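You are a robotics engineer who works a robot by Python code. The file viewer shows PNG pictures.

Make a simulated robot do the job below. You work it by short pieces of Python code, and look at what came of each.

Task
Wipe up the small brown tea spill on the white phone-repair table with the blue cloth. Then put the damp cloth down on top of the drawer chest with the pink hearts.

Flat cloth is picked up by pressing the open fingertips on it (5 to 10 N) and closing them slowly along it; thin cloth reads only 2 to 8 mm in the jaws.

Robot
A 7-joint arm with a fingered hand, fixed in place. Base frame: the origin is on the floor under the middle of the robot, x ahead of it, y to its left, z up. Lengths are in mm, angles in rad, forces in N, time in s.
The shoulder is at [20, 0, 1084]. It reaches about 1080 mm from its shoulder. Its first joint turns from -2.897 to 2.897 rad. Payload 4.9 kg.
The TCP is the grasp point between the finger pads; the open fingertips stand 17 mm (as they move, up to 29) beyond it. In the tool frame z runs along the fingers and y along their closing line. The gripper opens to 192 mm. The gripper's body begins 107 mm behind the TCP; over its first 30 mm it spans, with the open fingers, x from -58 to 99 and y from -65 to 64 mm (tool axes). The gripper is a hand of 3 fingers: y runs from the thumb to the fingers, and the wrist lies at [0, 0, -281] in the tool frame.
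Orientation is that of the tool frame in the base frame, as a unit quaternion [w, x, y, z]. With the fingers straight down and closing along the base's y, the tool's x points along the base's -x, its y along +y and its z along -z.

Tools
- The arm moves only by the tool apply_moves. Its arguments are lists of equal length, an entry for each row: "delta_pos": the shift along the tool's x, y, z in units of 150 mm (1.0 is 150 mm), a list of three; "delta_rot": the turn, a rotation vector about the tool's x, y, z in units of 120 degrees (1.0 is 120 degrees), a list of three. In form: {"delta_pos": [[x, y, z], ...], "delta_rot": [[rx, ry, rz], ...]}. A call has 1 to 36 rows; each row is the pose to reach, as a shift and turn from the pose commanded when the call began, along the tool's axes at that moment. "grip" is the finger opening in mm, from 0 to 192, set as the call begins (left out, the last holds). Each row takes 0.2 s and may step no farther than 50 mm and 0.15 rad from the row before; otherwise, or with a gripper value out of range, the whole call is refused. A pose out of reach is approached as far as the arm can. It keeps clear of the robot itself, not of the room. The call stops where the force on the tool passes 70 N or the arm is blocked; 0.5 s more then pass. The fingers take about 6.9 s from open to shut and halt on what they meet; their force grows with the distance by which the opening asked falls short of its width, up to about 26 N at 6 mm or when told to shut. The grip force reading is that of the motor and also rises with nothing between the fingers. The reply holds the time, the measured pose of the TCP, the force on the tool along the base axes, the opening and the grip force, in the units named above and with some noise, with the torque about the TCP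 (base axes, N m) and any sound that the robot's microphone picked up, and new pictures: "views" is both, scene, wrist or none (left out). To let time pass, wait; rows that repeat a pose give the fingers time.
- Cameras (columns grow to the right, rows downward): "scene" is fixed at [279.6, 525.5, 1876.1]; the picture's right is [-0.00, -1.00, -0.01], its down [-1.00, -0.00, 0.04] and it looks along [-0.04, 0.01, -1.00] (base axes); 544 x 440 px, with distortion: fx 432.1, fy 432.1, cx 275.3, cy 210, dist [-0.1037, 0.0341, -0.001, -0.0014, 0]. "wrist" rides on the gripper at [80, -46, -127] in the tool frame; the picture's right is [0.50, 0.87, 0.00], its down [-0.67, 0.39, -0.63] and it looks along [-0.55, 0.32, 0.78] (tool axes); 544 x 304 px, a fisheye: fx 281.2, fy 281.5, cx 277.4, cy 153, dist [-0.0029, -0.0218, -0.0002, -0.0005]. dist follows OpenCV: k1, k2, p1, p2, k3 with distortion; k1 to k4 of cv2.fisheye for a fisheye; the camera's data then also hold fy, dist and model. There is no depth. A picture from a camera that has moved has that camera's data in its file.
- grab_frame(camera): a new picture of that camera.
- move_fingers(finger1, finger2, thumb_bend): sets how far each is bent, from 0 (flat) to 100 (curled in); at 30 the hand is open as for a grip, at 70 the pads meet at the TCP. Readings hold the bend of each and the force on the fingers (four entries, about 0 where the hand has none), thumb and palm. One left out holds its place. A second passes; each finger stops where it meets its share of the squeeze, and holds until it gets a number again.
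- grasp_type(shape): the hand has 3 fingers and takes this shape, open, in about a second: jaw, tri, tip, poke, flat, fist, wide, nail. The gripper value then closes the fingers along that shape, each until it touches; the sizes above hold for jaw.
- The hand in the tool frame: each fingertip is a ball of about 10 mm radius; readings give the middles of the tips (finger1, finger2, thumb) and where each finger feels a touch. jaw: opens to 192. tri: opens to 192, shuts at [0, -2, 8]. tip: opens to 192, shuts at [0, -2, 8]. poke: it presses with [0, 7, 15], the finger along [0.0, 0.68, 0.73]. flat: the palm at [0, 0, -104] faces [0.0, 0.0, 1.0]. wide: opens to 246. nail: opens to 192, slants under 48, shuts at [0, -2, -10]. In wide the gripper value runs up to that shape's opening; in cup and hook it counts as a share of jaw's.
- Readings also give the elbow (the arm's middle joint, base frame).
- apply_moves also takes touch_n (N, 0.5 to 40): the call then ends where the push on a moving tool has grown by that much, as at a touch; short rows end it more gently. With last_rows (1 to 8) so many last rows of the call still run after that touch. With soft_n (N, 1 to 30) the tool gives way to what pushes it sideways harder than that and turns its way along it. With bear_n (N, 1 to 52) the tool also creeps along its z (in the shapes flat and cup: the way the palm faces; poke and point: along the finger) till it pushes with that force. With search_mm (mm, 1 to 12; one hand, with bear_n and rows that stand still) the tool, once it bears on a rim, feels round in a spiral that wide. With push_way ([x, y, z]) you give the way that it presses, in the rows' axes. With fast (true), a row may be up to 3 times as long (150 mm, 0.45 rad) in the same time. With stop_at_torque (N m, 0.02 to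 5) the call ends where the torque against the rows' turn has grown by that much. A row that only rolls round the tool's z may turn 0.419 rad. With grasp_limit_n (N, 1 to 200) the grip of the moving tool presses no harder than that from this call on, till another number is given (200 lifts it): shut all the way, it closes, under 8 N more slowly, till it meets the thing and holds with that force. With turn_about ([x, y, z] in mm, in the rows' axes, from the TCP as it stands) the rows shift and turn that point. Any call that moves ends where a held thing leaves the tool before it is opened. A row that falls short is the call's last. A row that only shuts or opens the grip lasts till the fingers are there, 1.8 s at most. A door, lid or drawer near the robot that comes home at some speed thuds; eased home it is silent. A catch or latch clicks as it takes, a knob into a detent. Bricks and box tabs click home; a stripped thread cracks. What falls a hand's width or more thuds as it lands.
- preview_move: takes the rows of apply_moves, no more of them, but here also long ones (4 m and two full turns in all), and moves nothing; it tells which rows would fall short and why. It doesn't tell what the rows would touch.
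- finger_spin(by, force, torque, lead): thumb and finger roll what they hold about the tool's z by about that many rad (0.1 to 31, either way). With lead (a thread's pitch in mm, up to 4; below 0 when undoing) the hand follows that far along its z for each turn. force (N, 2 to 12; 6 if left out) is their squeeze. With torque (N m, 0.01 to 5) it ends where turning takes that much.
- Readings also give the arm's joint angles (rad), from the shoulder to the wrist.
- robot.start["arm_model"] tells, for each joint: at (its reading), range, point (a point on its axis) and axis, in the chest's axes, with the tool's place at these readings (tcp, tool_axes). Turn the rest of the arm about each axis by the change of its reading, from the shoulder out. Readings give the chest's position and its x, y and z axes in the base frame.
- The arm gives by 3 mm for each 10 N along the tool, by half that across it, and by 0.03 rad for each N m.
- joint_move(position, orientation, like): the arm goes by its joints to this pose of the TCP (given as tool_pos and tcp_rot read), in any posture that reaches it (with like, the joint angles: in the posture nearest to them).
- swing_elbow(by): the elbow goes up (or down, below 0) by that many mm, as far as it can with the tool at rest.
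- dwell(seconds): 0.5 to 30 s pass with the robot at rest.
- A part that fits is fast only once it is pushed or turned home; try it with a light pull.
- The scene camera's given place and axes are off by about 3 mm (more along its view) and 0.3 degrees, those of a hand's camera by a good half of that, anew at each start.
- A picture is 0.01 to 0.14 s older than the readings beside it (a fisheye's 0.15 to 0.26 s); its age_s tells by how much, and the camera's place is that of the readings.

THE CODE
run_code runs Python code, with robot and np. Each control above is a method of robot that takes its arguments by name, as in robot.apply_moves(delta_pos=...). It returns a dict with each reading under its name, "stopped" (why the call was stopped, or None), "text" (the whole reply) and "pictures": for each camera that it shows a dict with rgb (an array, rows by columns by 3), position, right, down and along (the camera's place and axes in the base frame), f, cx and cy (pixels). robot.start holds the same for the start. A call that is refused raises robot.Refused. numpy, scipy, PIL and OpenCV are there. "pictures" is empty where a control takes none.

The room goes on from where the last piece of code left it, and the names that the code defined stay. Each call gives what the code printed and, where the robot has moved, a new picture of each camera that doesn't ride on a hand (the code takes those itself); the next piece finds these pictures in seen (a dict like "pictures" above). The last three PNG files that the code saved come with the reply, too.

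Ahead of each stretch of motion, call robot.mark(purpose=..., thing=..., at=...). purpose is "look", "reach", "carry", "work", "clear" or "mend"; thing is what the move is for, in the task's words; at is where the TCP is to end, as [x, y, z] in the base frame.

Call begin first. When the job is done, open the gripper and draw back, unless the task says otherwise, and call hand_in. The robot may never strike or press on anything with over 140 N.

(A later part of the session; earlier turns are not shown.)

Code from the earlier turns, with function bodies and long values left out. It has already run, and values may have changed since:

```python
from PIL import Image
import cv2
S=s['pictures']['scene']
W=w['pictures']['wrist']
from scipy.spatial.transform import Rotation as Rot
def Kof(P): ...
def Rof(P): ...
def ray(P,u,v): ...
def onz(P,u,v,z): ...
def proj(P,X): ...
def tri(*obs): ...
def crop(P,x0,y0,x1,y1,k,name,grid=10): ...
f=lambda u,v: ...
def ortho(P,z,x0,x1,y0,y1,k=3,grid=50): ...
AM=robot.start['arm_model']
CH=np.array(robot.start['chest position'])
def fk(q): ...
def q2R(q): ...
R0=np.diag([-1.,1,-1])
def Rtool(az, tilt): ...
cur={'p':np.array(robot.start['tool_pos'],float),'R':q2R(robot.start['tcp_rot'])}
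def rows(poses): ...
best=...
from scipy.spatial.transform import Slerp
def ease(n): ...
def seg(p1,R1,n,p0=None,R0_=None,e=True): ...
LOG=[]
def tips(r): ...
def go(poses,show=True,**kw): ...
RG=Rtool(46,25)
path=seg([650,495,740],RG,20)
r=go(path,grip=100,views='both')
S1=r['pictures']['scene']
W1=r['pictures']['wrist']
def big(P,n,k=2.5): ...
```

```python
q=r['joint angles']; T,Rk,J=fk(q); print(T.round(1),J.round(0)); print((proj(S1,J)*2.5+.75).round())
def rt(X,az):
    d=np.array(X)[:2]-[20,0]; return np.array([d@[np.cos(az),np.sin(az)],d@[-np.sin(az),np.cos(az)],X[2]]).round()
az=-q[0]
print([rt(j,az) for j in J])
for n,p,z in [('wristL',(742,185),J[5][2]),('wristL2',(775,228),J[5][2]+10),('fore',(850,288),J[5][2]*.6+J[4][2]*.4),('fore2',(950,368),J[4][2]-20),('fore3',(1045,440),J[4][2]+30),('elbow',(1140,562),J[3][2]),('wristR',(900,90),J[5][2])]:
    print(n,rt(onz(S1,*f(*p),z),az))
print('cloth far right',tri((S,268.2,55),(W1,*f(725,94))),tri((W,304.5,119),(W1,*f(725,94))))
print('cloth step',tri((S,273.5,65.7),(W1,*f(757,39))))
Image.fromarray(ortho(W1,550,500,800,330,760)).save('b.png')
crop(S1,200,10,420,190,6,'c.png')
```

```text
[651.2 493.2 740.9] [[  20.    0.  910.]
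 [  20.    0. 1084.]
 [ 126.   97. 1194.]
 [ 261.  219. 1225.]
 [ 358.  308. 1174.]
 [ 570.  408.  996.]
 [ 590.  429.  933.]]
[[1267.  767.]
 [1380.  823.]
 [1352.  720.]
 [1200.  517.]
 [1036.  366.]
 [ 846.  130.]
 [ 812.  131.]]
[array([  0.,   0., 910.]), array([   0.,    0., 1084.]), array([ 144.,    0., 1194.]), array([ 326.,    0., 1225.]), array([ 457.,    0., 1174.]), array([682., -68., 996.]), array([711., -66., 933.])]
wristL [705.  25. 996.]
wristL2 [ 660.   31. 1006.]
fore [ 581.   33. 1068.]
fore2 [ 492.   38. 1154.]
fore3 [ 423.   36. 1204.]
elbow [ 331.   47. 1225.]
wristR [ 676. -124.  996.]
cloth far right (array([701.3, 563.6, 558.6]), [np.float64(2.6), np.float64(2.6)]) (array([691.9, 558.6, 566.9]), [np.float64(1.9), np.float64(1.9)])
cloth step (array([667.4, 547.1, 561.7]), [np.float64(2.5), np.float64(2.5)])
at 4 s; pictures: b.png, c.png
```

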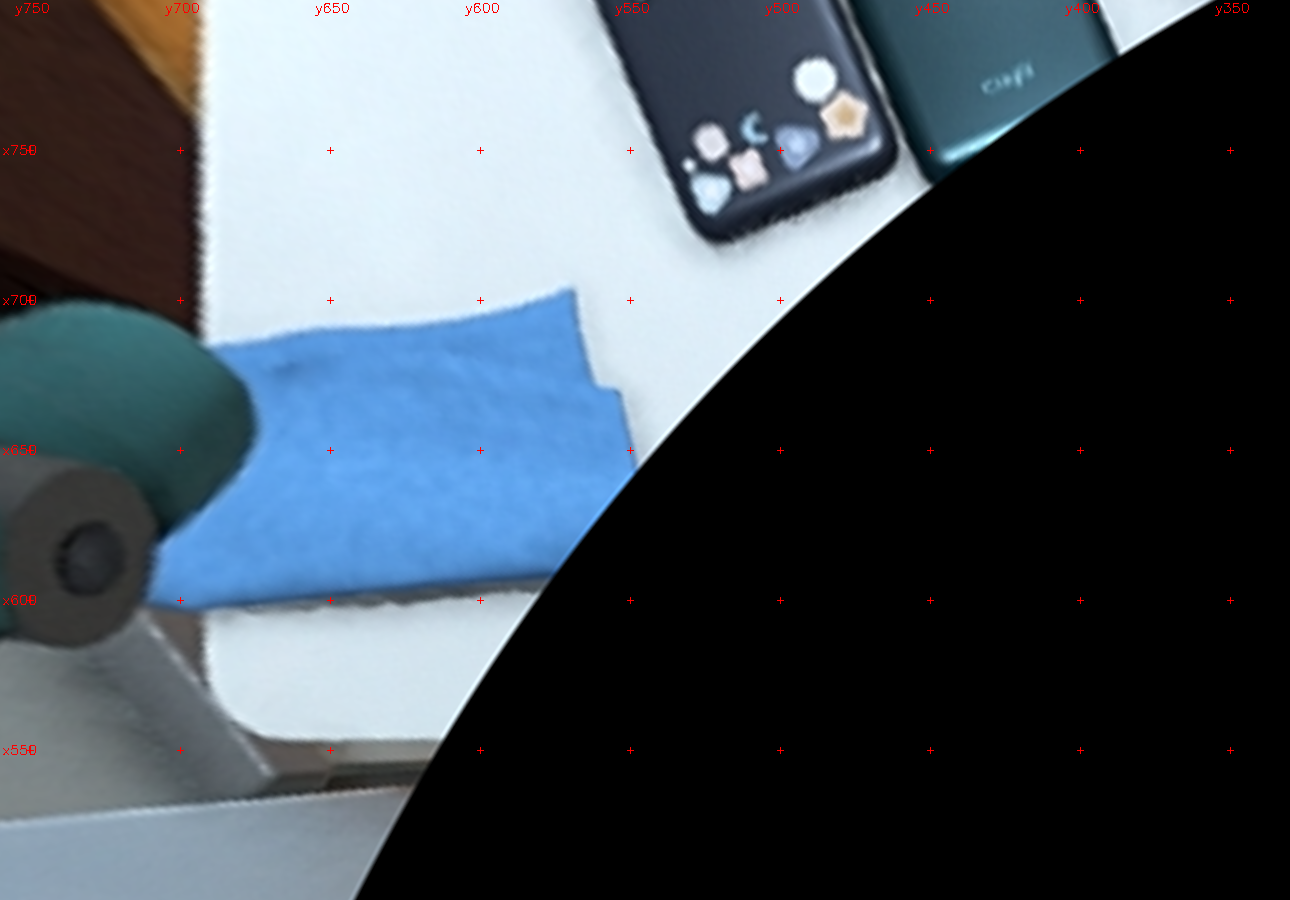

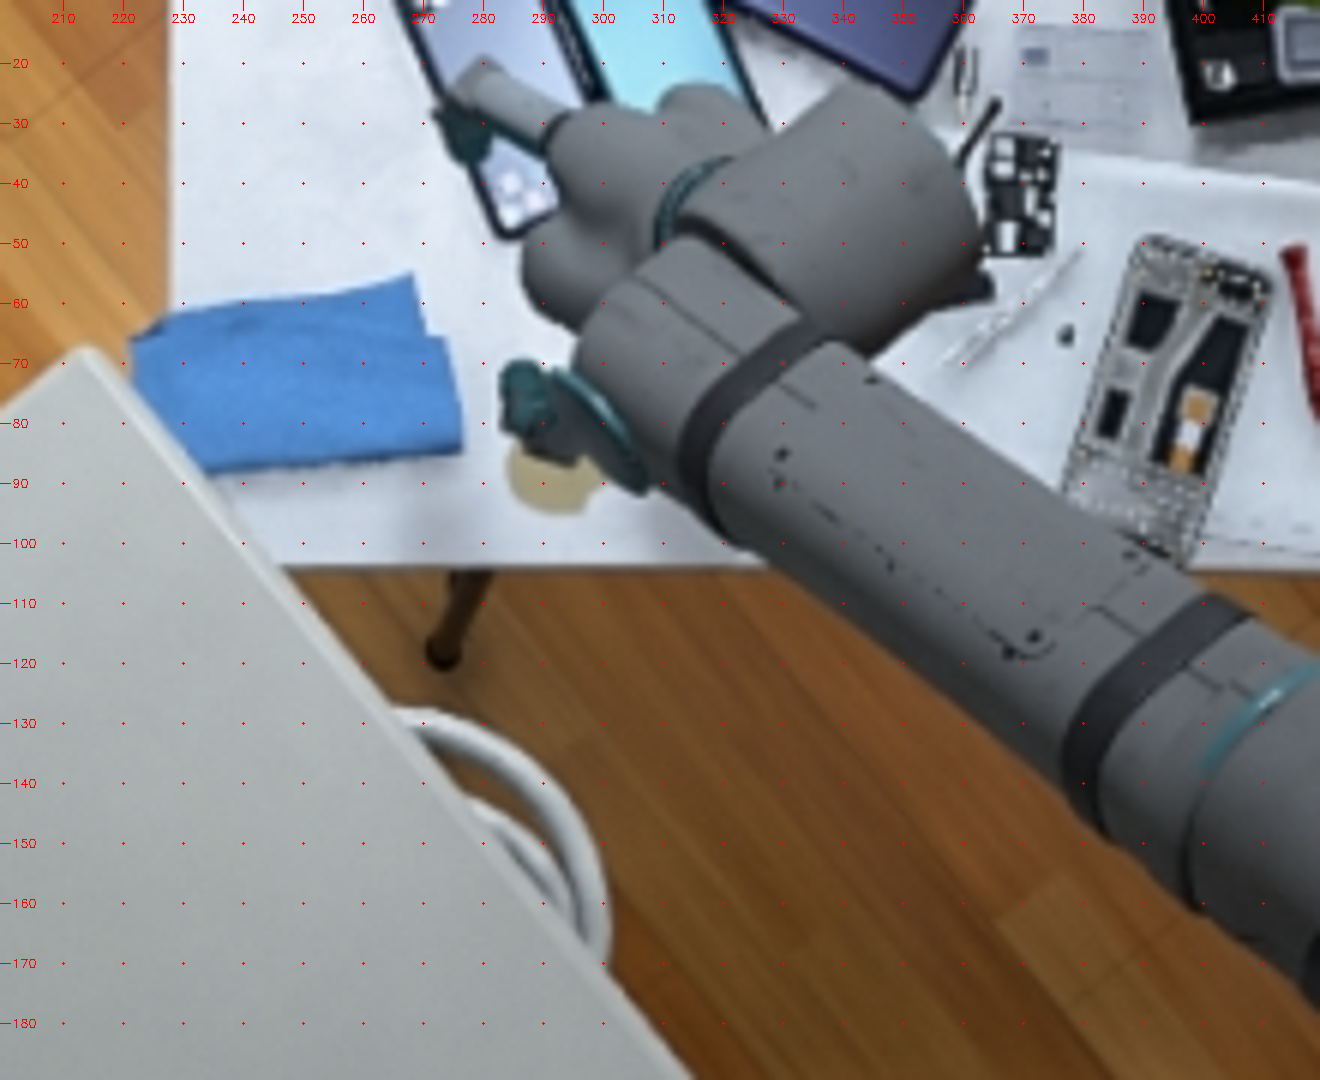

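```python
from scipy.optimize import least_squares
H=np.array([onz(S1,u,v,893) for u,v in [(265,127.5),(272,127.3),(280,129.5),(287,133.7),(293,140),(297.5,148),(300.5,157),(301.3,165),(300.5,171)]]); print(H.round())
lo,hi=np.array(AM['range']).T
def ik(p,R,q0):
    def res(q):
        T,Rk,_=fk(q); return np.r_[T-p,300*Rot.from_matrix(Rk@R.T).as_rotvec(),0.5*(q-q0)]
    s=least_squares(res,np.clip(q0,lo+1e-3,hi-1e-3),bounds=(lo,hi)); return s.x,np.linalg.norm(s.fun[:6])
A_=np.array([213,398.]);B_=np.array([533,658.]);nn=np.array([.6306,-.7761])
def report(p,R):
    qq,e=ik(np.array(p,float),R,np.array(q)); J=fk(qq)[2]; a=-qq[0]
    gap=min(rt(h,a)[1] for h in H)-36
    return dict(q=qq.round(2).tolist(),err=round(e,1),ext=round(np.linalg.norm(J[5]-J[1])),handle=gap,cornerR=rt([213,398,0],a)[1]-47,cornerF=rt([533,658,0],a)[1]-36)
for p in ([645,588,575],[640,578,575]):
  for az_,tl in [(46,25),(56,25),(62,26),(66,26),(66,28),(72,29),(80,31),(90,36)]:
    print(p,az_,tl,report(p,Rtool(az_,tl)))
for p in ([603,520,575],[625,510,575],[603,486,575]):
  for az_,tl in [(66,0),(66,8),(66,12),(66,27)]: print(p,az_,tl,report(p,Rtool(az_,tl)))
```

```text
[[431. 561. 893.]
 [431. 545. 893.]
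 [426. 527. 893.]
 [417. 511. 893.]
 [402. 497. 893.]
 [384. 487. 893.]
 [364. 480. 893.]
 [346. 478. 893.]
 [332. 480. 893.]]
[645, 588, 575] 46 25 {'q': [-0.84, 1.63, 0.01, 0.49, -0.03, 0.57, -0.99], 'err': np.float64(0.0), 'ext': 782, 'handle': np.float64(10.0), 'cornerR': np.float64(75.0), 'cornerF': np.float64(22.0)}
[645, 588, 575] 56 25 {'q': [-0.81, 1.68, -0.03, 0.43, 0.12, 0.63, -1.29], 'err': np.float64(0.0), 'ext': 785, 'handle': np.float64(28.0), 'cornerR': np.float64(87.0), 'cornerF': np.float64(45.0)}
[645, 588, 575] 62 26 {'q': [-0.79, 1.7, -0.04, 0.4, 0.21, 0.65, -1.48], 'err': np.float64(0.0), 'ext': 785, 'handle': np.float64(41.0), 'cornerR': np.float64(95.0), 'cornerF': np.float64(62.0)}
[645, 588, 575] 66 26 {'q': [-0.78, 1.78, -0.1, 0.34, 0.25, 0.71, -1.57], 'err': np.float64(0.0), 'ext': 789, 'handle': np.float64(48.0), 'cornerR': np.float64(100.0), 'cornerF': np.float64(71.0)}
[645, 588, 575] 66 28 {'q': [-0.77, 1.67, -0.01, 0.41, 0.3, 0.63, -1.63], 'err': np.float64(0.0), 'ext': 783, 'handle': np.float64(52.0), 'cornerR': np.float64(103.0), 'cornerF': np.float64(76.0)}
[645, 588, 575] 72 29 {'q': [-0.75, 1.75, -0.07, 0.34, 0.37, 0.7, -1.79], 'err': np.float64(0.0), 'ext': 787, 'handle': np.float64(66.0), 'cornerR': np.float64(112.0), 'cornerF': np.float64(94.0)}
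[645, 588, 575] 80 31 {'q': [-0.72, 1.92, -0.22, 0.24, 0.46, 0.81, -1.97], 'err': np.float64(3.0), 'ext': 790, 'handle': np.float64(85.0), 'cornerR': np.float64(124.0), 'cornerF': np.float64(119.0)}
[645, 588, 575] 90 36 {'q': [-0.67, 1.93, -0.22, 0.21, 0.63, 0.87, -2.27], 'err': np.float64(12.7), 'ext': 789, 'handle': np.float64(114.0), 'cornerR': np.float64(144.0), 'cornerF': np.float64(159.0)}
[640, 578, 575] 46 25 {'q': [-0.84, 1.53, 0.09, 0.58, -0.03, 0.51, -0.99], 'err': np.float64(0.0), 'ext': 772, 'handle': np.float64(13.0), 'cornerR': np.float64(77.0), 'cornerF': np.float64(25.0)}
[640, 578, 575] 56 25 {'q': [-0.81, 1.57, 0.06, 0.52, 0.13, 0.57, -1.32], 'err': np.float64(0.0), 'ext': 775, 'handle': np.float64(31.0), 'cornerR': np.float64(89.0), 'cornerF': np.float64(49.0)}
[640, 578, 575] 62 26 {'q': [-0.79, 1.58, 0.05, 0.49, 0.23, 0.59, -1.51], 'err': np.float64(0.0), 'ext': 776, 'handle': np.float64(44.0), 'cornerR': np.float64(98.0), 'cornerF': np.float64(66.0)}
[640, 578, 575] 66 26 {'q': [-0.77, 1.62, 0.02, 0.45, 0.28, 0.64, -1.61], 'err': np.float64(0.0), 'ext': 779, 'handle': np.float64(52.0), 'cornerR': np.float64(103.0), 'cornerF': np.float64(76.0)}
[640, 578, 575] 66 28 {'q': [-0.77, 1.57, 0.08, 0.49, 0.33, 0.58, -1.67], 'err': np.float64(0.0), 'ext': 773, 'handle': np.float64(56.0), 'cornerR': np.float64(105.0), 'cornerF': np.float64(81.0)}
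[640, 578, 575] 72 29 {'q': [-0.75, 1.61, 0.05, 0.43, 0.41, 0.64, -1.84], 'err': np.float64(0.0), 'ext': 777, 'handle': np.float64(70.0), 'cornerR': np.float64(115.0), 'cornerF': np.float64(100.0)}
[640, 578, 575] 80 31 {'q': [-0.71, 1.72, -0.02, 0.34, 0.5, 0.74, -2.04], 'err': np.float64(0.0), 'ext': 784, 'handle': np.float64(90.0), 'cornerR': np.float64(128.0), 'cornerF': np.float64(126.0)}
[640, 578, 575] 90 36 {'q': [-0.66, 1.94, -0.22, 0.21, 0.63, 0.89, -2.28], 'err': np.float64(5.4), 'ext': 789, 'handle': np.float64(120.0), 'cornerR': np.float64(148.0), 'cornerF': np.float64(167.0)}
[603, 520, 575] 66 0 {'q': [-0.82, 1.86, -0.22, 0.31, -0.0, 1.15, -1.38], 'err': np.float64(15.9), 'ext': 792, 'handle': np.float64(23.0), 'cornerR': np.float64(84.0), 'cornerF': np.float64(39.0)}
[603, 520, 575] 66 8 {'q': [-0.8, 1.6, 0.0, 0.5, 0.06, 0.91, -1.44], 'err': np.float64(0.0), 'ext': 780, 'handle': np.float64(37.0), 'cornerR': np.float64(93.0), 'cornerF': np.float64(56.0)}
[603, 520, 575] 66 12 {'q': [-0.79, 1.46, 0.1, 0.62, 0.11, 0.77, -1.48], 'err': np.float64(0.0), 'ext': 765, 'handle': np.float64(43.0), 'cornerR': np.float64(97.0), 'cornerF': np.float64(64.0)}
[603, 520, 575] 66 27 {'q': [-0.74, 1.22, 0.35, 0.76, 0.46, 0.42, -1.84], 'err': np.float64(0.0), 'ext': 715, 'handle': np.float64(73.0), 'cornerR': np.float64(116.0), 'cornerF': np.float64(103.0)}
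[625, 510, 575] 66 0 {'q': [-0.79, 1.86, -0.22, 0.31, -0.01, 1.14, -1.41], 'err': np.float64(23.1), 'ext': 792, 'handle': np.float64(41.0), 'cornerR': np.float64(96.0), 'cornerF': np.float64(62.0)}
[625, 510, 575] 66 8 {'q': [-0.77, 1.77, -0.13, 0.36, 0.06, 1.01, -1.46], 'err': np.float64(0.0), 'ext': 790, 'handle': np.float64(56.0), 'cornerR': np.float64(105.0), 'cornerF': np.float64(81.0)}
[625, 510, 575] 66 12 {'q': [-0.76, 1.55, 0.04, 0.54, 0.11, 0.82, -1.51], 'err': np.float64(0.0), 'ext': 775, 'handle': np.float64(62.0), 'cornerR': np.float64(109.0), 'cornerF': np.float64(89.0)}
[625, 510, 575] 66 27 {'q': [-0.71, 1.27, 0.31, 0.72, 0.46, 0.46, -1.86], 'err': np.float64(0.0), 'ext': 726, 'handle': np.float64(93.0), 'cornerR': np.float64(130.0), 'cornerF': np.float64(130.0)}
[603, 486, 575] 66 0 {'q': [-0.78, 1.84, -0.2, 0.32, 0.0, 1.17, -1.41], 'err': np.float64(0.1), 'ext': 792, 'handle': np.float64(45.0), 'cornerR': np.float64(98.0), 'cornerF': np.float64(67.0)}
[603, 486, 575] 66 8 {'q': [-0.77, 1.43, 0.12, 0.66, 0.07, 0.81, -1.48], 'err': np.float64(0.0), 'ext': 760, 'handle': np.float64(58.0), 'cornerR': np.float64(106.0), 'cornerF': np.float64(83.0)}
[603, 486, 575] 66 12 {'q': [-0.75, 1.34, 0.18, 0.74, 0.13, 0.69, -1.53], 'err': np.float64(0.0), 'ext': 745, 'handle': np.float64(65.0), 'cornerR': np.float64(111.0), 'cornerF': np.float64(92.0)}
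[603, 486, 575] 66 27 {'q': [-0.7, 1.13, 0.43, 0.8, 0.54, 0.4, -1.96], 'err': np.float64(0.0), 'ext': 696, 'handle': np.float64(99.0), 'cornerR': np.float64(134.0), 'cornerF': np.float64(138.0)}
at 4 s; pictures: none, as the robot has not moved
```

```python
def bez(ctrl,R1,n,R0_=None):
    from math import comb
    C=[cur['p']]+[np.array(c,float) for c in ctrl]; m=len(C)-1
    tt=np.linspace(0,1,400); P=np.array([sum(comb(m,i)*(1-t)**(m-i)*t**i*C[i] for i in range(m+1)) for t in tt])
    L=np.r_[0,np.cumsum(np.linalg.norm(np.diff(P,axis=0),axis=1))]; L/=L[-1]
    sl=Slerp([0,1],Rot.from_matrix([cur['R'],R1]))
    return [(np.array([np.interp(u,L,P[:,k]) for k in range(3)]),sl(u).as_matrix()) for u in np.clip(ease(n),0,1)]
RG=Rtool(60,28)
path=bez([[650,590,690],[650,598,605]],RG,10)
print([report(p,R)['handle'] for p,R in path], report([650,598,575],RG))
pv=robot.preview_move(**rows(path+[([650,598,572],RG)]))['text'];print(pv)
if 'every row' in pv:
    robot.mark(purpose='reach',thing='blue cloth',at=[650,598,580])
    r=go(path,grip=56,views='both')
    S2=r['pictures']['scene'];W2=r['pictures']['wrist']
    big(W2,'w.png');crop(S2,200,10,420,190,6,'c.png')
```

```text
[np.float64(69.0), np.float64(63.0), np.float64(56.0), np.float64(48.0), np.float64(42.0), np.float64(37.0), np.float64(35.0), np.float64(35.0), np.float64(35.0), np.float64(36.0)] {'q': [-0.8, 1.74, -0.07, 0.38, 0.2, 0.62, -1.43], 'err': np.float64(0.0), 'ext': 787, 'handle': np.float64(36.0), 'cornerR': np.float64(92.0), 'cornerF': np.float64(55.0)}
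every row is in reach
fingertips at the last pose, as now bent (base frame): [[595.0, 601.0, 552.0], [679.0, 645.0, 594.0], [684.0, 551.0, 552.0]]
clock: 7.0
tool_pos: [651.2, 596.4, 606.4]
tcp_rot: [0.173, -0.249, 0.938, 0.169]
force: [0.7, 0.2, 0.6]
torque: [-0.01, 0.0, -0.01]
gripper_width: 55.3
gripper_force: 0.1
shape: jaw
bend: [59.0, 59.0, 59.0]
finger forces: [0.0, 0.1, 0.0, 0.0, 0.1, 0.0]
fingertips: [[32.0, 19.8, 7.1], [-32.1, 19.1, 7.3], [-0.5, -38.8, 8.2]]
joint angles: [-0.798, 1.55, 0.073, 0.461, 0.199, 0.59, -1.431]
elbow: [270.5, 257.2, 1040.1]
joints allow a turn about the tool's z of: [4.363, -1.571]
chest position: [0.2, 0.3, 1083.7]
chest axes: [[1.0, -0.0002, -0.0001], [0.0002, 1.0, -0.0001], [0.0001, 0.0001, 1.0]]
tips [[616.4, 602.4, 591.6], [669.1, 628.1, 617.5], [674.0, 568.1, 590.4]]
at 7 s; pictures: scene, w.png, c.png
```

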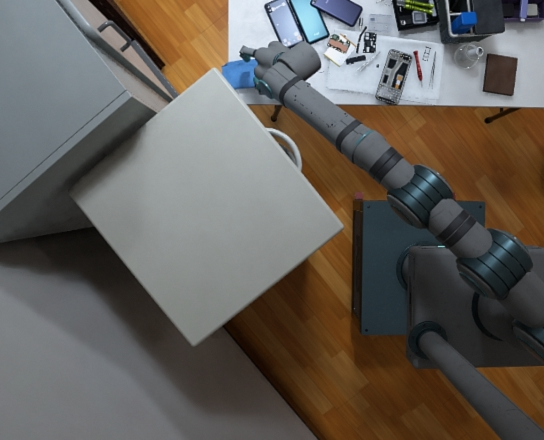

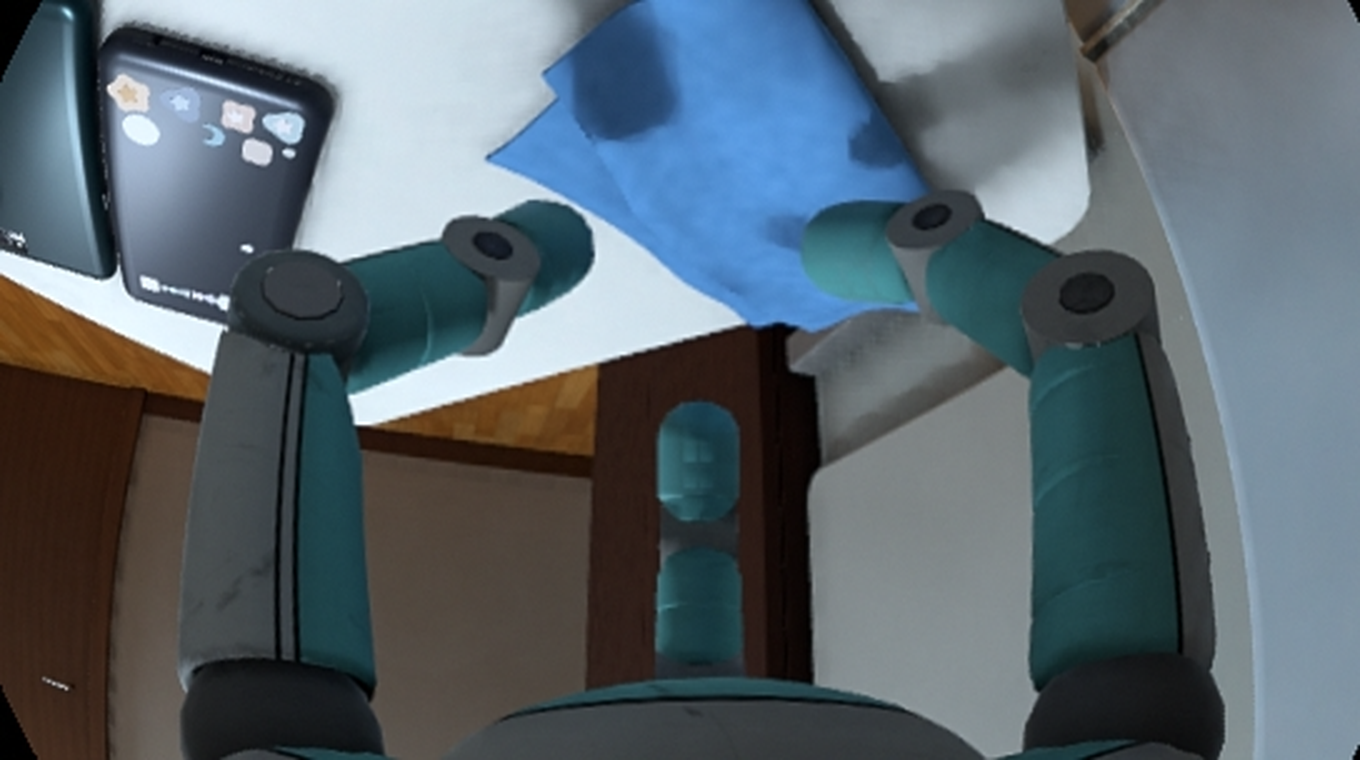

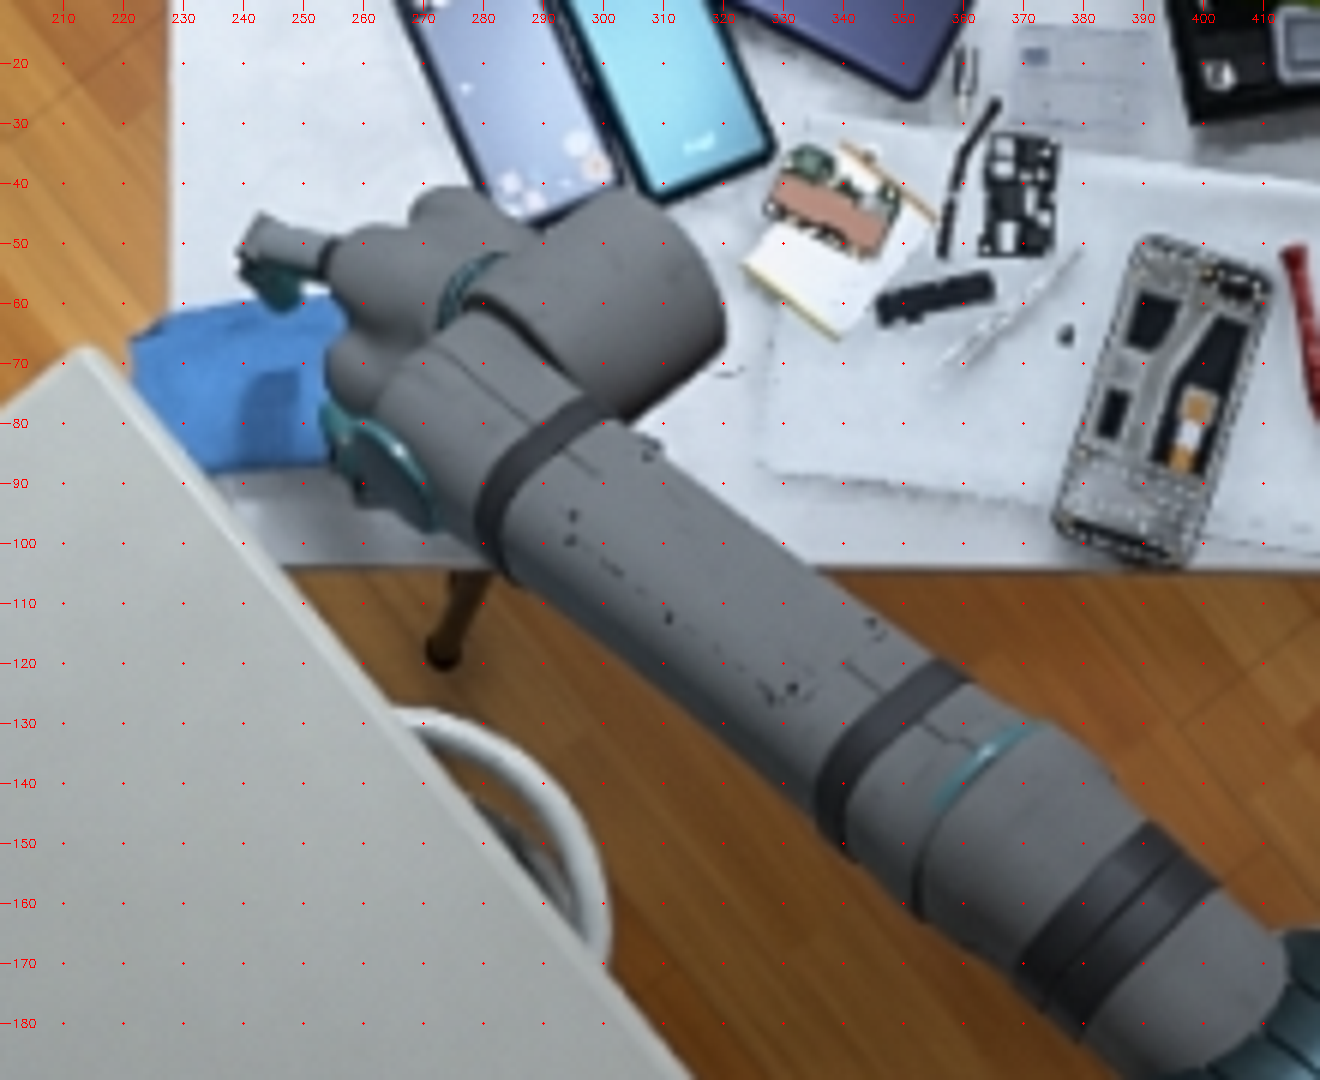

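```python
print('corner',tri((W2,*f(486,159)),(W1,*f(725,94))),tri((W2,*f(486,159)),(S,268.2,55)))
print('step',tri((W2,*f(543,73)),(W1,*f(757,39))),tri((W2,*f(543,73)),(S,273.5,65.7)))
print('white dot',tri((W2,*f(141,130)),(W1,*f(506,86))))
im=ortho(W2,556,560,740,500,740,k=5,grid=20)
for t in tips(r): cv2.circle(im,(int((740-t[1])*5),int((740-t[0])*5)),50,(255,255,0),2)
Image.fromarray(im).save('b.png')
```

```text
corner (array([704.2, 569.6, 548.2]), [np.float64(1.0), np.float64(1.0)]) (array([704.1, 564.9, 551. ]), [np.float64(3.0), np.float64(3.0)])
step (array([670.8, 554.6, 547.1]), [np.float64(1.1), np.float64(1.1)]) (array([669.7, 548.5, 552.9]), [np.float64(3.3), np.float64(3.3)])
white dot (array([766.3, 484.6, 557.6]), [np.float64(1.1), np.float64(1.1)])
at 7 s; pictures: b.png
```

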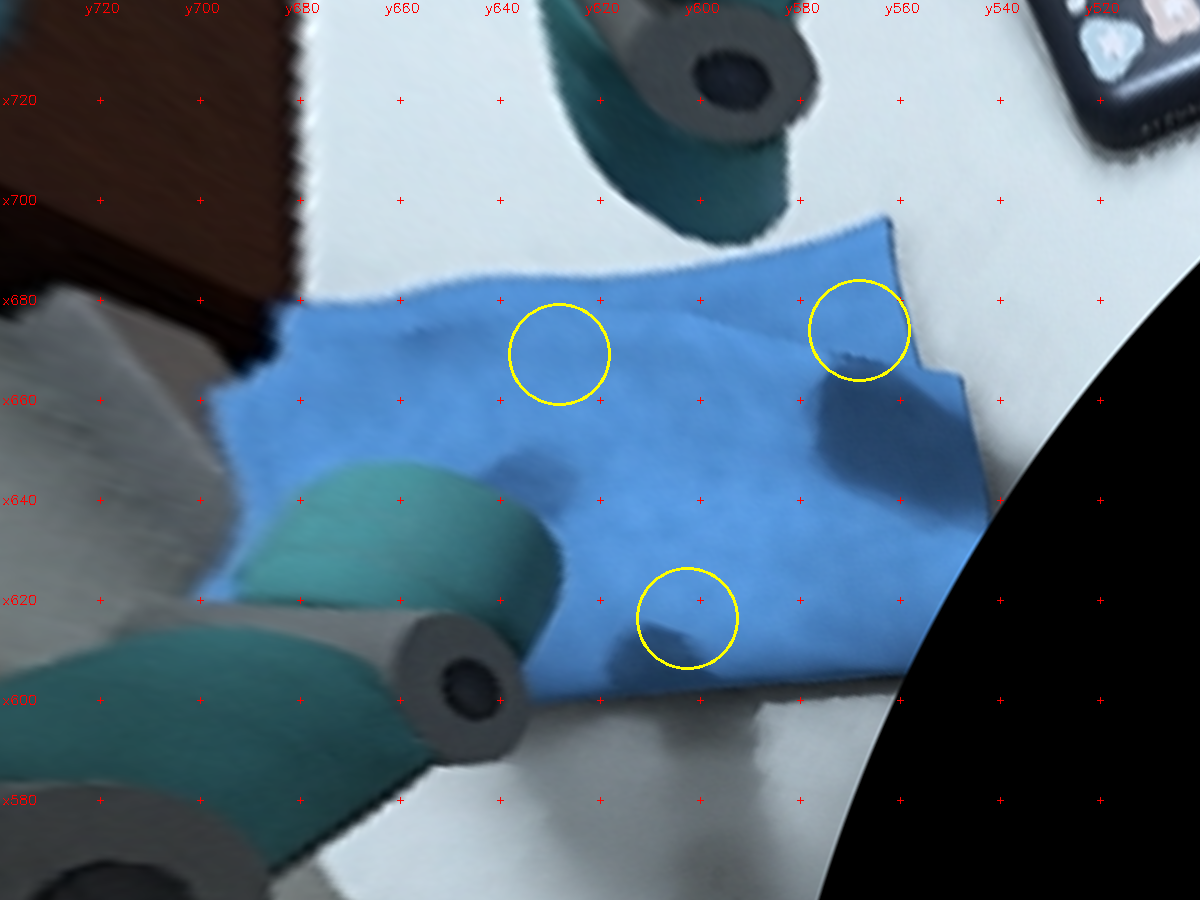

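```python
RG=Rtool(60,30)
path=seg([647,604,585],RG,5,e=False)+seg([647,604,570],RG,13,p0=[647,604,585],R0_=RG,e=False)
print(report([647,604,570],RG))
pv=robot.preview_move(**rows(path))['text'];print(pv)
if 'every row' in pv:
    robot.mark(purpose='reach',thing='blue cloth',at=[647,604,576])
    r=go(path,touch_n=3,views='wrist')
    W3=r['pictures']['wrist'];big(W3,'w.png')
```

```text
{'q': [-0.8, 1.71, -0.03, 0.4, 0.23, 0.56, -1.45], 'err': np.float64(0.0), 'ext': 784, 'handle': np.float64(33.0), 'cornerR': np.float64(90.0), 'cornerF': np.float64(51.0)}
every row is in reach
fingertips at the last pose, as now bent (base frame): [[613.0, 607.0, 555.0], [665.0, 633.0, 583.0], [670.0, 574.0, 554.0]]
clock: 10.1
tool_pos: [647.6, 600.9, 578.9]
tcp_rot: [0.183, -0.25, 0.934, 0.179]
force: [0.0, -0.3, 1.4]
torque: [-0.05, -0.02, 0.03]
gripper_width: 57.4
gripper_force: 0.1
shape: jaw
bend: [59.0, 59.0, 58.0]
finger forces: [0.1, 0.1, 0.0, 0.1, 0.0, 0.1]
fingertips: [[32.0, 19.8, 7.1], [-32.1, 19.1, 7.3], [-0.2, -37.6, 6.9]]
joint angles: [-0.803, 1.637, 0.052, 0.401, 0.222, 0.553, -1.45]
elbow: [266.1, 253.7, 1012.0]
joints allow a turn about the tool's z of: [4.363, -1.571]
chest position: [0.2, 0.3, 1083.7]
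chest axes: [[1.0, -0.0002, -0.0001], [0.0002, 1.0, -0.0001], [0.0001, 0.0001, 1.0]]
stopped in row 13: the force on the tool changed by as much as was asked; the commanded pose now lies on the row's line, as far along as the tool got
tips [[613.0, 607.1, 563.7], [665.2, 632.4, 591.0], [669.5, 573.4, 563.9]]
at 10 s; pictures: scene, w.png
```

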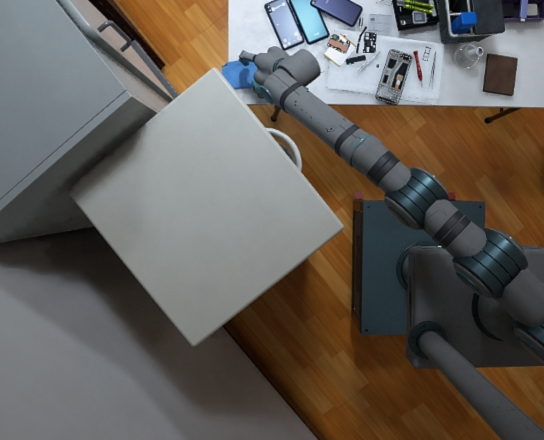

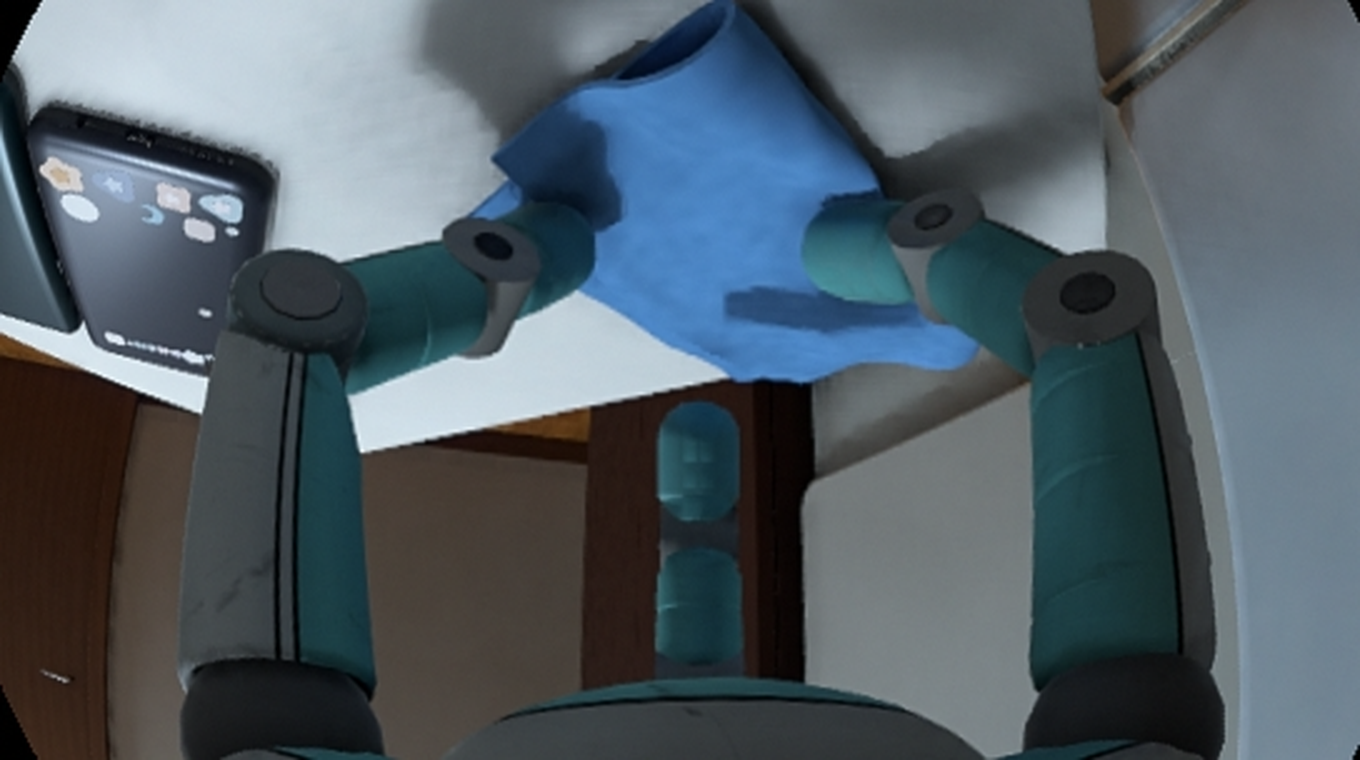

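```python
cur['R']=RG
def down(): return (cur['R'].T@[0,0,-1.]).tolist()
robot.mark(purpose='reach',thing='blue cloth',at=[641,591,570])
r=go([(cur['p']+[0,0,-1.0*min(i+1,2)],RG) for i in range(3)],bear_n=7,push_way=down())
ea=np.array([.5,.866,0])
d=(-ea*np.cos(np.radians(30))-np.array([0,0,.5]))/4   # TCP shift per mm of closing
p0=cur['p'].copy()
r=go([(p0+d*28*(i+1)/5,RG) for i in range(5)],grip=28,bear_n=7,push_way=down(),views='wrist')
big(r['pictures']['wrist'],'w.png')
```

```text
clock: 11.2
tool_pos: [648.9, 602.7, 578.6]
tcp_rot: [0.185, -0.249, 0.933, 0.18]
force: [-0.9, -0.5, 7.1]
torque: [-0.15, -0.01, -0.01]
gripper_width: 55.9
gripper_force: 0.1
shape: jaw
bend: [59.0, 59.0, 58.0]
finger forces: [0.0, 0.0, 0.0, 0.0, 0.1, 0.0]
fingertips: [[31.1, 18.7, 8.3], [-32.1, 19.1, 7.3], [-0.5, -36.8, 6.7]]
joint angles: [-0.805, 1.653, 0.044, 0.387, 0.215, 0.557, -1.443]
elbow: [264.0, 253.9, 1009.7]
joints allow a turn about the tool's z of: [4.363, -1.571]
chest position: [0.1, 0.2, 1083.7]
chest axes: [[1.0, -0.0002, 0.0], [0.0002, 1.0, 0.0], [0.0, 0.0, 1.0]]
tips [[616.0, 609.0, 562.4], [666.5, 634.1, 590.9], [670.6, 575.9, 564.0]]
clock: 12.7
tool_pos: [645.3, 597.5, 567.8]
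tcp_rot: [0.185, -0.25, 0.933, 0.181]
force: [-0.4, -1.6, 5.4]
torque: [-0.04, -0.04, -0.04]
gripper_width: 24.4
gripper_force: 3.7
shape: jaw
bend: [71.0, 71.0, 66.0]
finger forces: [0.0, 0.1, 0.0, 0.1, 0.1, 0.0]
fingertips: [[8.7, 7.9, 2.8], [-8.7, 5.4, 2.4], [0.3, -12.2, 1.8]]
joint angles: [-0.801, 1.639, 0.066, 0.407, 0.232, 0.529, -1.463]
elbow: [269.9, 254.9, 1007.4]
joints allow a turn about the tool's z of: [4.363, -1.571]
chest position: [0.1, 0.3, 1083.7]
chest axes: [[1.0, -0.0002, 0.0], [0.0002, 1.0, 0.0], [0.0, 0.0, 1.0]]
tips [[634.8, 601.6, 563.5], [650.0, 606.4, 570.8], [652.0, 588.3, 563.1]]
at 13 s; pictures: scene, w.png
```

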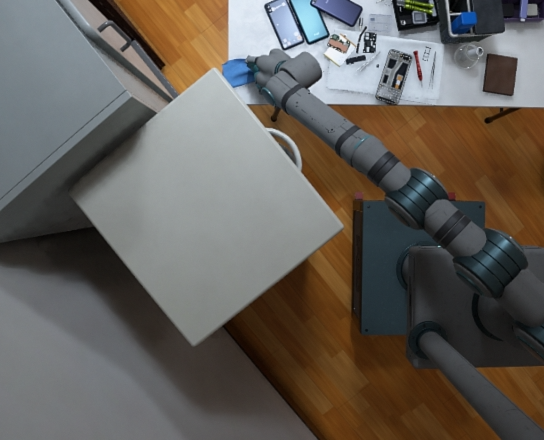

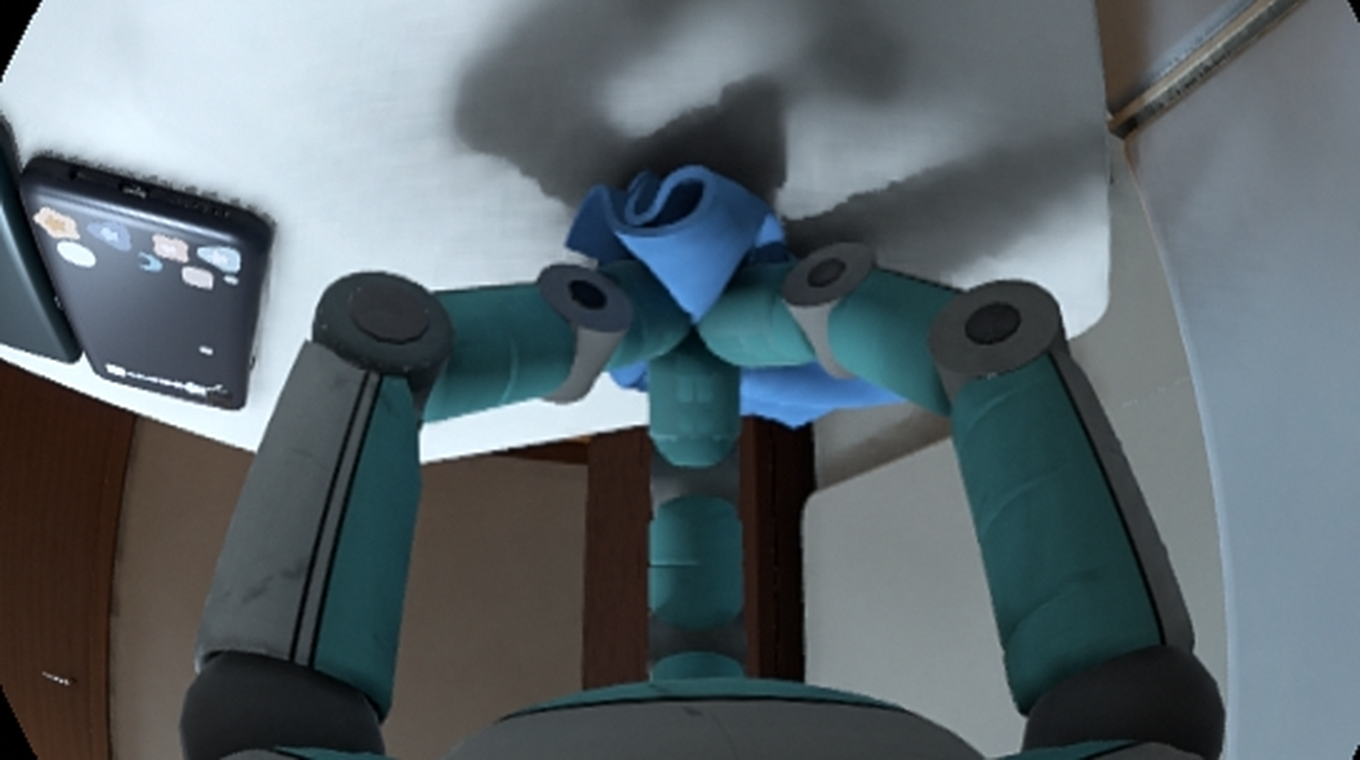

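```python
p0=cur['p'].copy()
r=go([(p0,RG) for i in range(4)],grip=0,bear_n=6,push_way=down(),views='wrist')
big(r['pictures']['wrist'],'w.png')
```

```text
clock: 14.2
tool_pos: [645.4, 597.5, 567.4]
tcp_rot: [0.186, -0.25, 0.933, 0.181]
force: [-1.8, -0.3, 6.6]
mean force: [-0.1, -0.61, 4.79]
torque: [-0.03, -0.01, -0.01]
gripper_width: 20.0
gripper_force: 25.8
shape: jaw
bend: [71.0, 73.0, 67.0]
finger forces: [0.0, 0.0, 0.1, 0.1, 0.0, 0.0]
fingertips: [[8.2, 6.5, 3.7], [-6.0, 3.1, 1.1], [1.0, -10.0, 2.9]]
joint angles: [-0.801, 1.641, 0.065, 0.405, 0.232, 0.531, -1.463]
elbow: [266.8, 250.9, 1007.9]
joints allow a turn about the tool's z of: [4.363, -1.571]
chest position: [0.1, 0.3, 1083.7]
chest axes: [[1.0, -0.0002, 0.0], [0.0002, 1.0, 0.0], [0.0, 0.0, 1.0]]
tips [[636.3, 601.1, 562.2], [648.9, 602.9, 569.8], [650.7, 590.3, 562.0]]
at 14 s; pictures: scene, w.png
```

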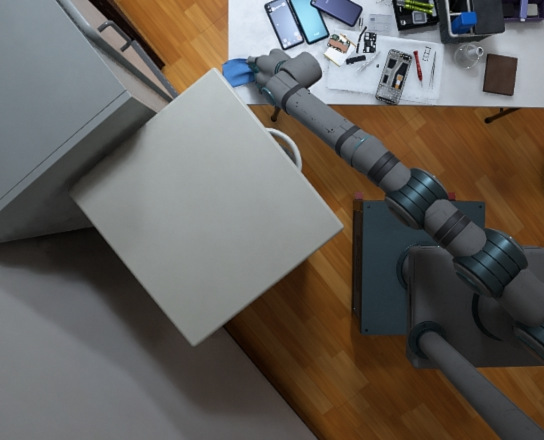

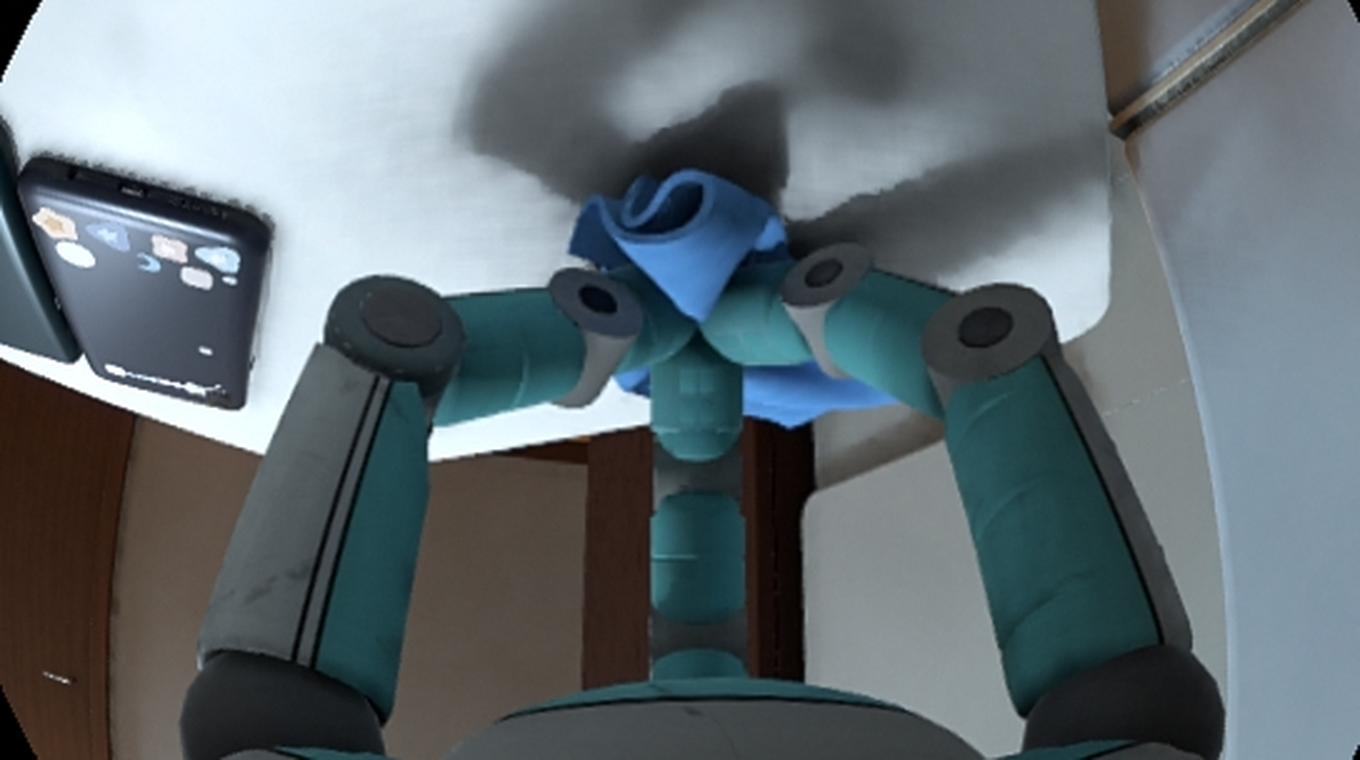

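```python
RW=Rtool(60,14)
path=bez([[643,595,620],[622,545,620],[612,522,590]],RW,11)
print([(report(p,R)['handle'],report(p,R)['ext']) for p,R in path], report([612,522,566],RW))
pv=robot.preview_move(**rows(path))['text'];print(pv)
if 'every row' in pv:
    robot.mark(purpose='carry',thing='blue cloth',at=[612,522,590])
    r=go(path,views='both')
    big(r['pictures']['wrist'],'w.png');crop(r['pictures']['scene'],200,10,420,190,6,'c.png')
```

```text
[(np.float64(35.0), 780), (np.float64(34.0), 780), (np.float64(34.0), 778), (np.float64(34.0), 774), (np.float64(35.0), 769), (np.float64(38.0), 763), (np.float64(40.0), 759), (np.float64(42.0), 757), (np.float64(43.0), 756), (np.float64(44.0), 757), (np.float64(44.0), 758)] {'q': [-0.79, 1.48, 0.1, 0.61, 0.1, 0.71, -1.37], 'err': np.float64(0.0), 'ext': 765, 'handle': np.float64(44.0), 'cornerR': np.float64(98.0), 'cornerF': np.float64(66.0)}
every row is in reach
fingertips at the last pose, as now bent (base frame): [[601.0, 523.0, 583.0], [615.0, 527.0, 587.0], [616.0, 513.0, 582.0]]
clock: 16.8
tool_pos: [610.3, 520.0, 585.8]
tcp_rot: [0.088, -0.255, 0.959, 0.085]
force: [0.6, 0.1, 0.2]
torque: [0.02, -0.01, -0.01]
gripper_width: 18.4
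gripper_force: 26.1
shape: jaw
bend: [71.0, 73.0, 67.0]
finger forces: [0.0, 0.0, 0.0, 0.0, 0.0, 0.0]
fingertips: [[8.2, 6.5, 3.7], [-5.0, 2.1, 1.5], [0.4, -10.8, 3.6]]
joint angles: [-0.789, 1.389, 0.164, 0.649, 0.091, 0.703, -1.365]
elbow: [275.3, 254.0, 1078.7]
joints allow a turn about the tool's z of: [4.363, -1.571]
chest position: [0.2, 0.3, 1083.7]
chest axes: [[1.0, -0.0002, -0.0001], [0.0002, 1.0, -0.0001], [0.0001, 0.0001, 1.0]]
tips [[600.5, 522.4, 581.2], [613.7, 524.5, 585.7], [615.9, 511.3, 580.9]]
at 17 s; pictures: scene, w.png, c.png
```

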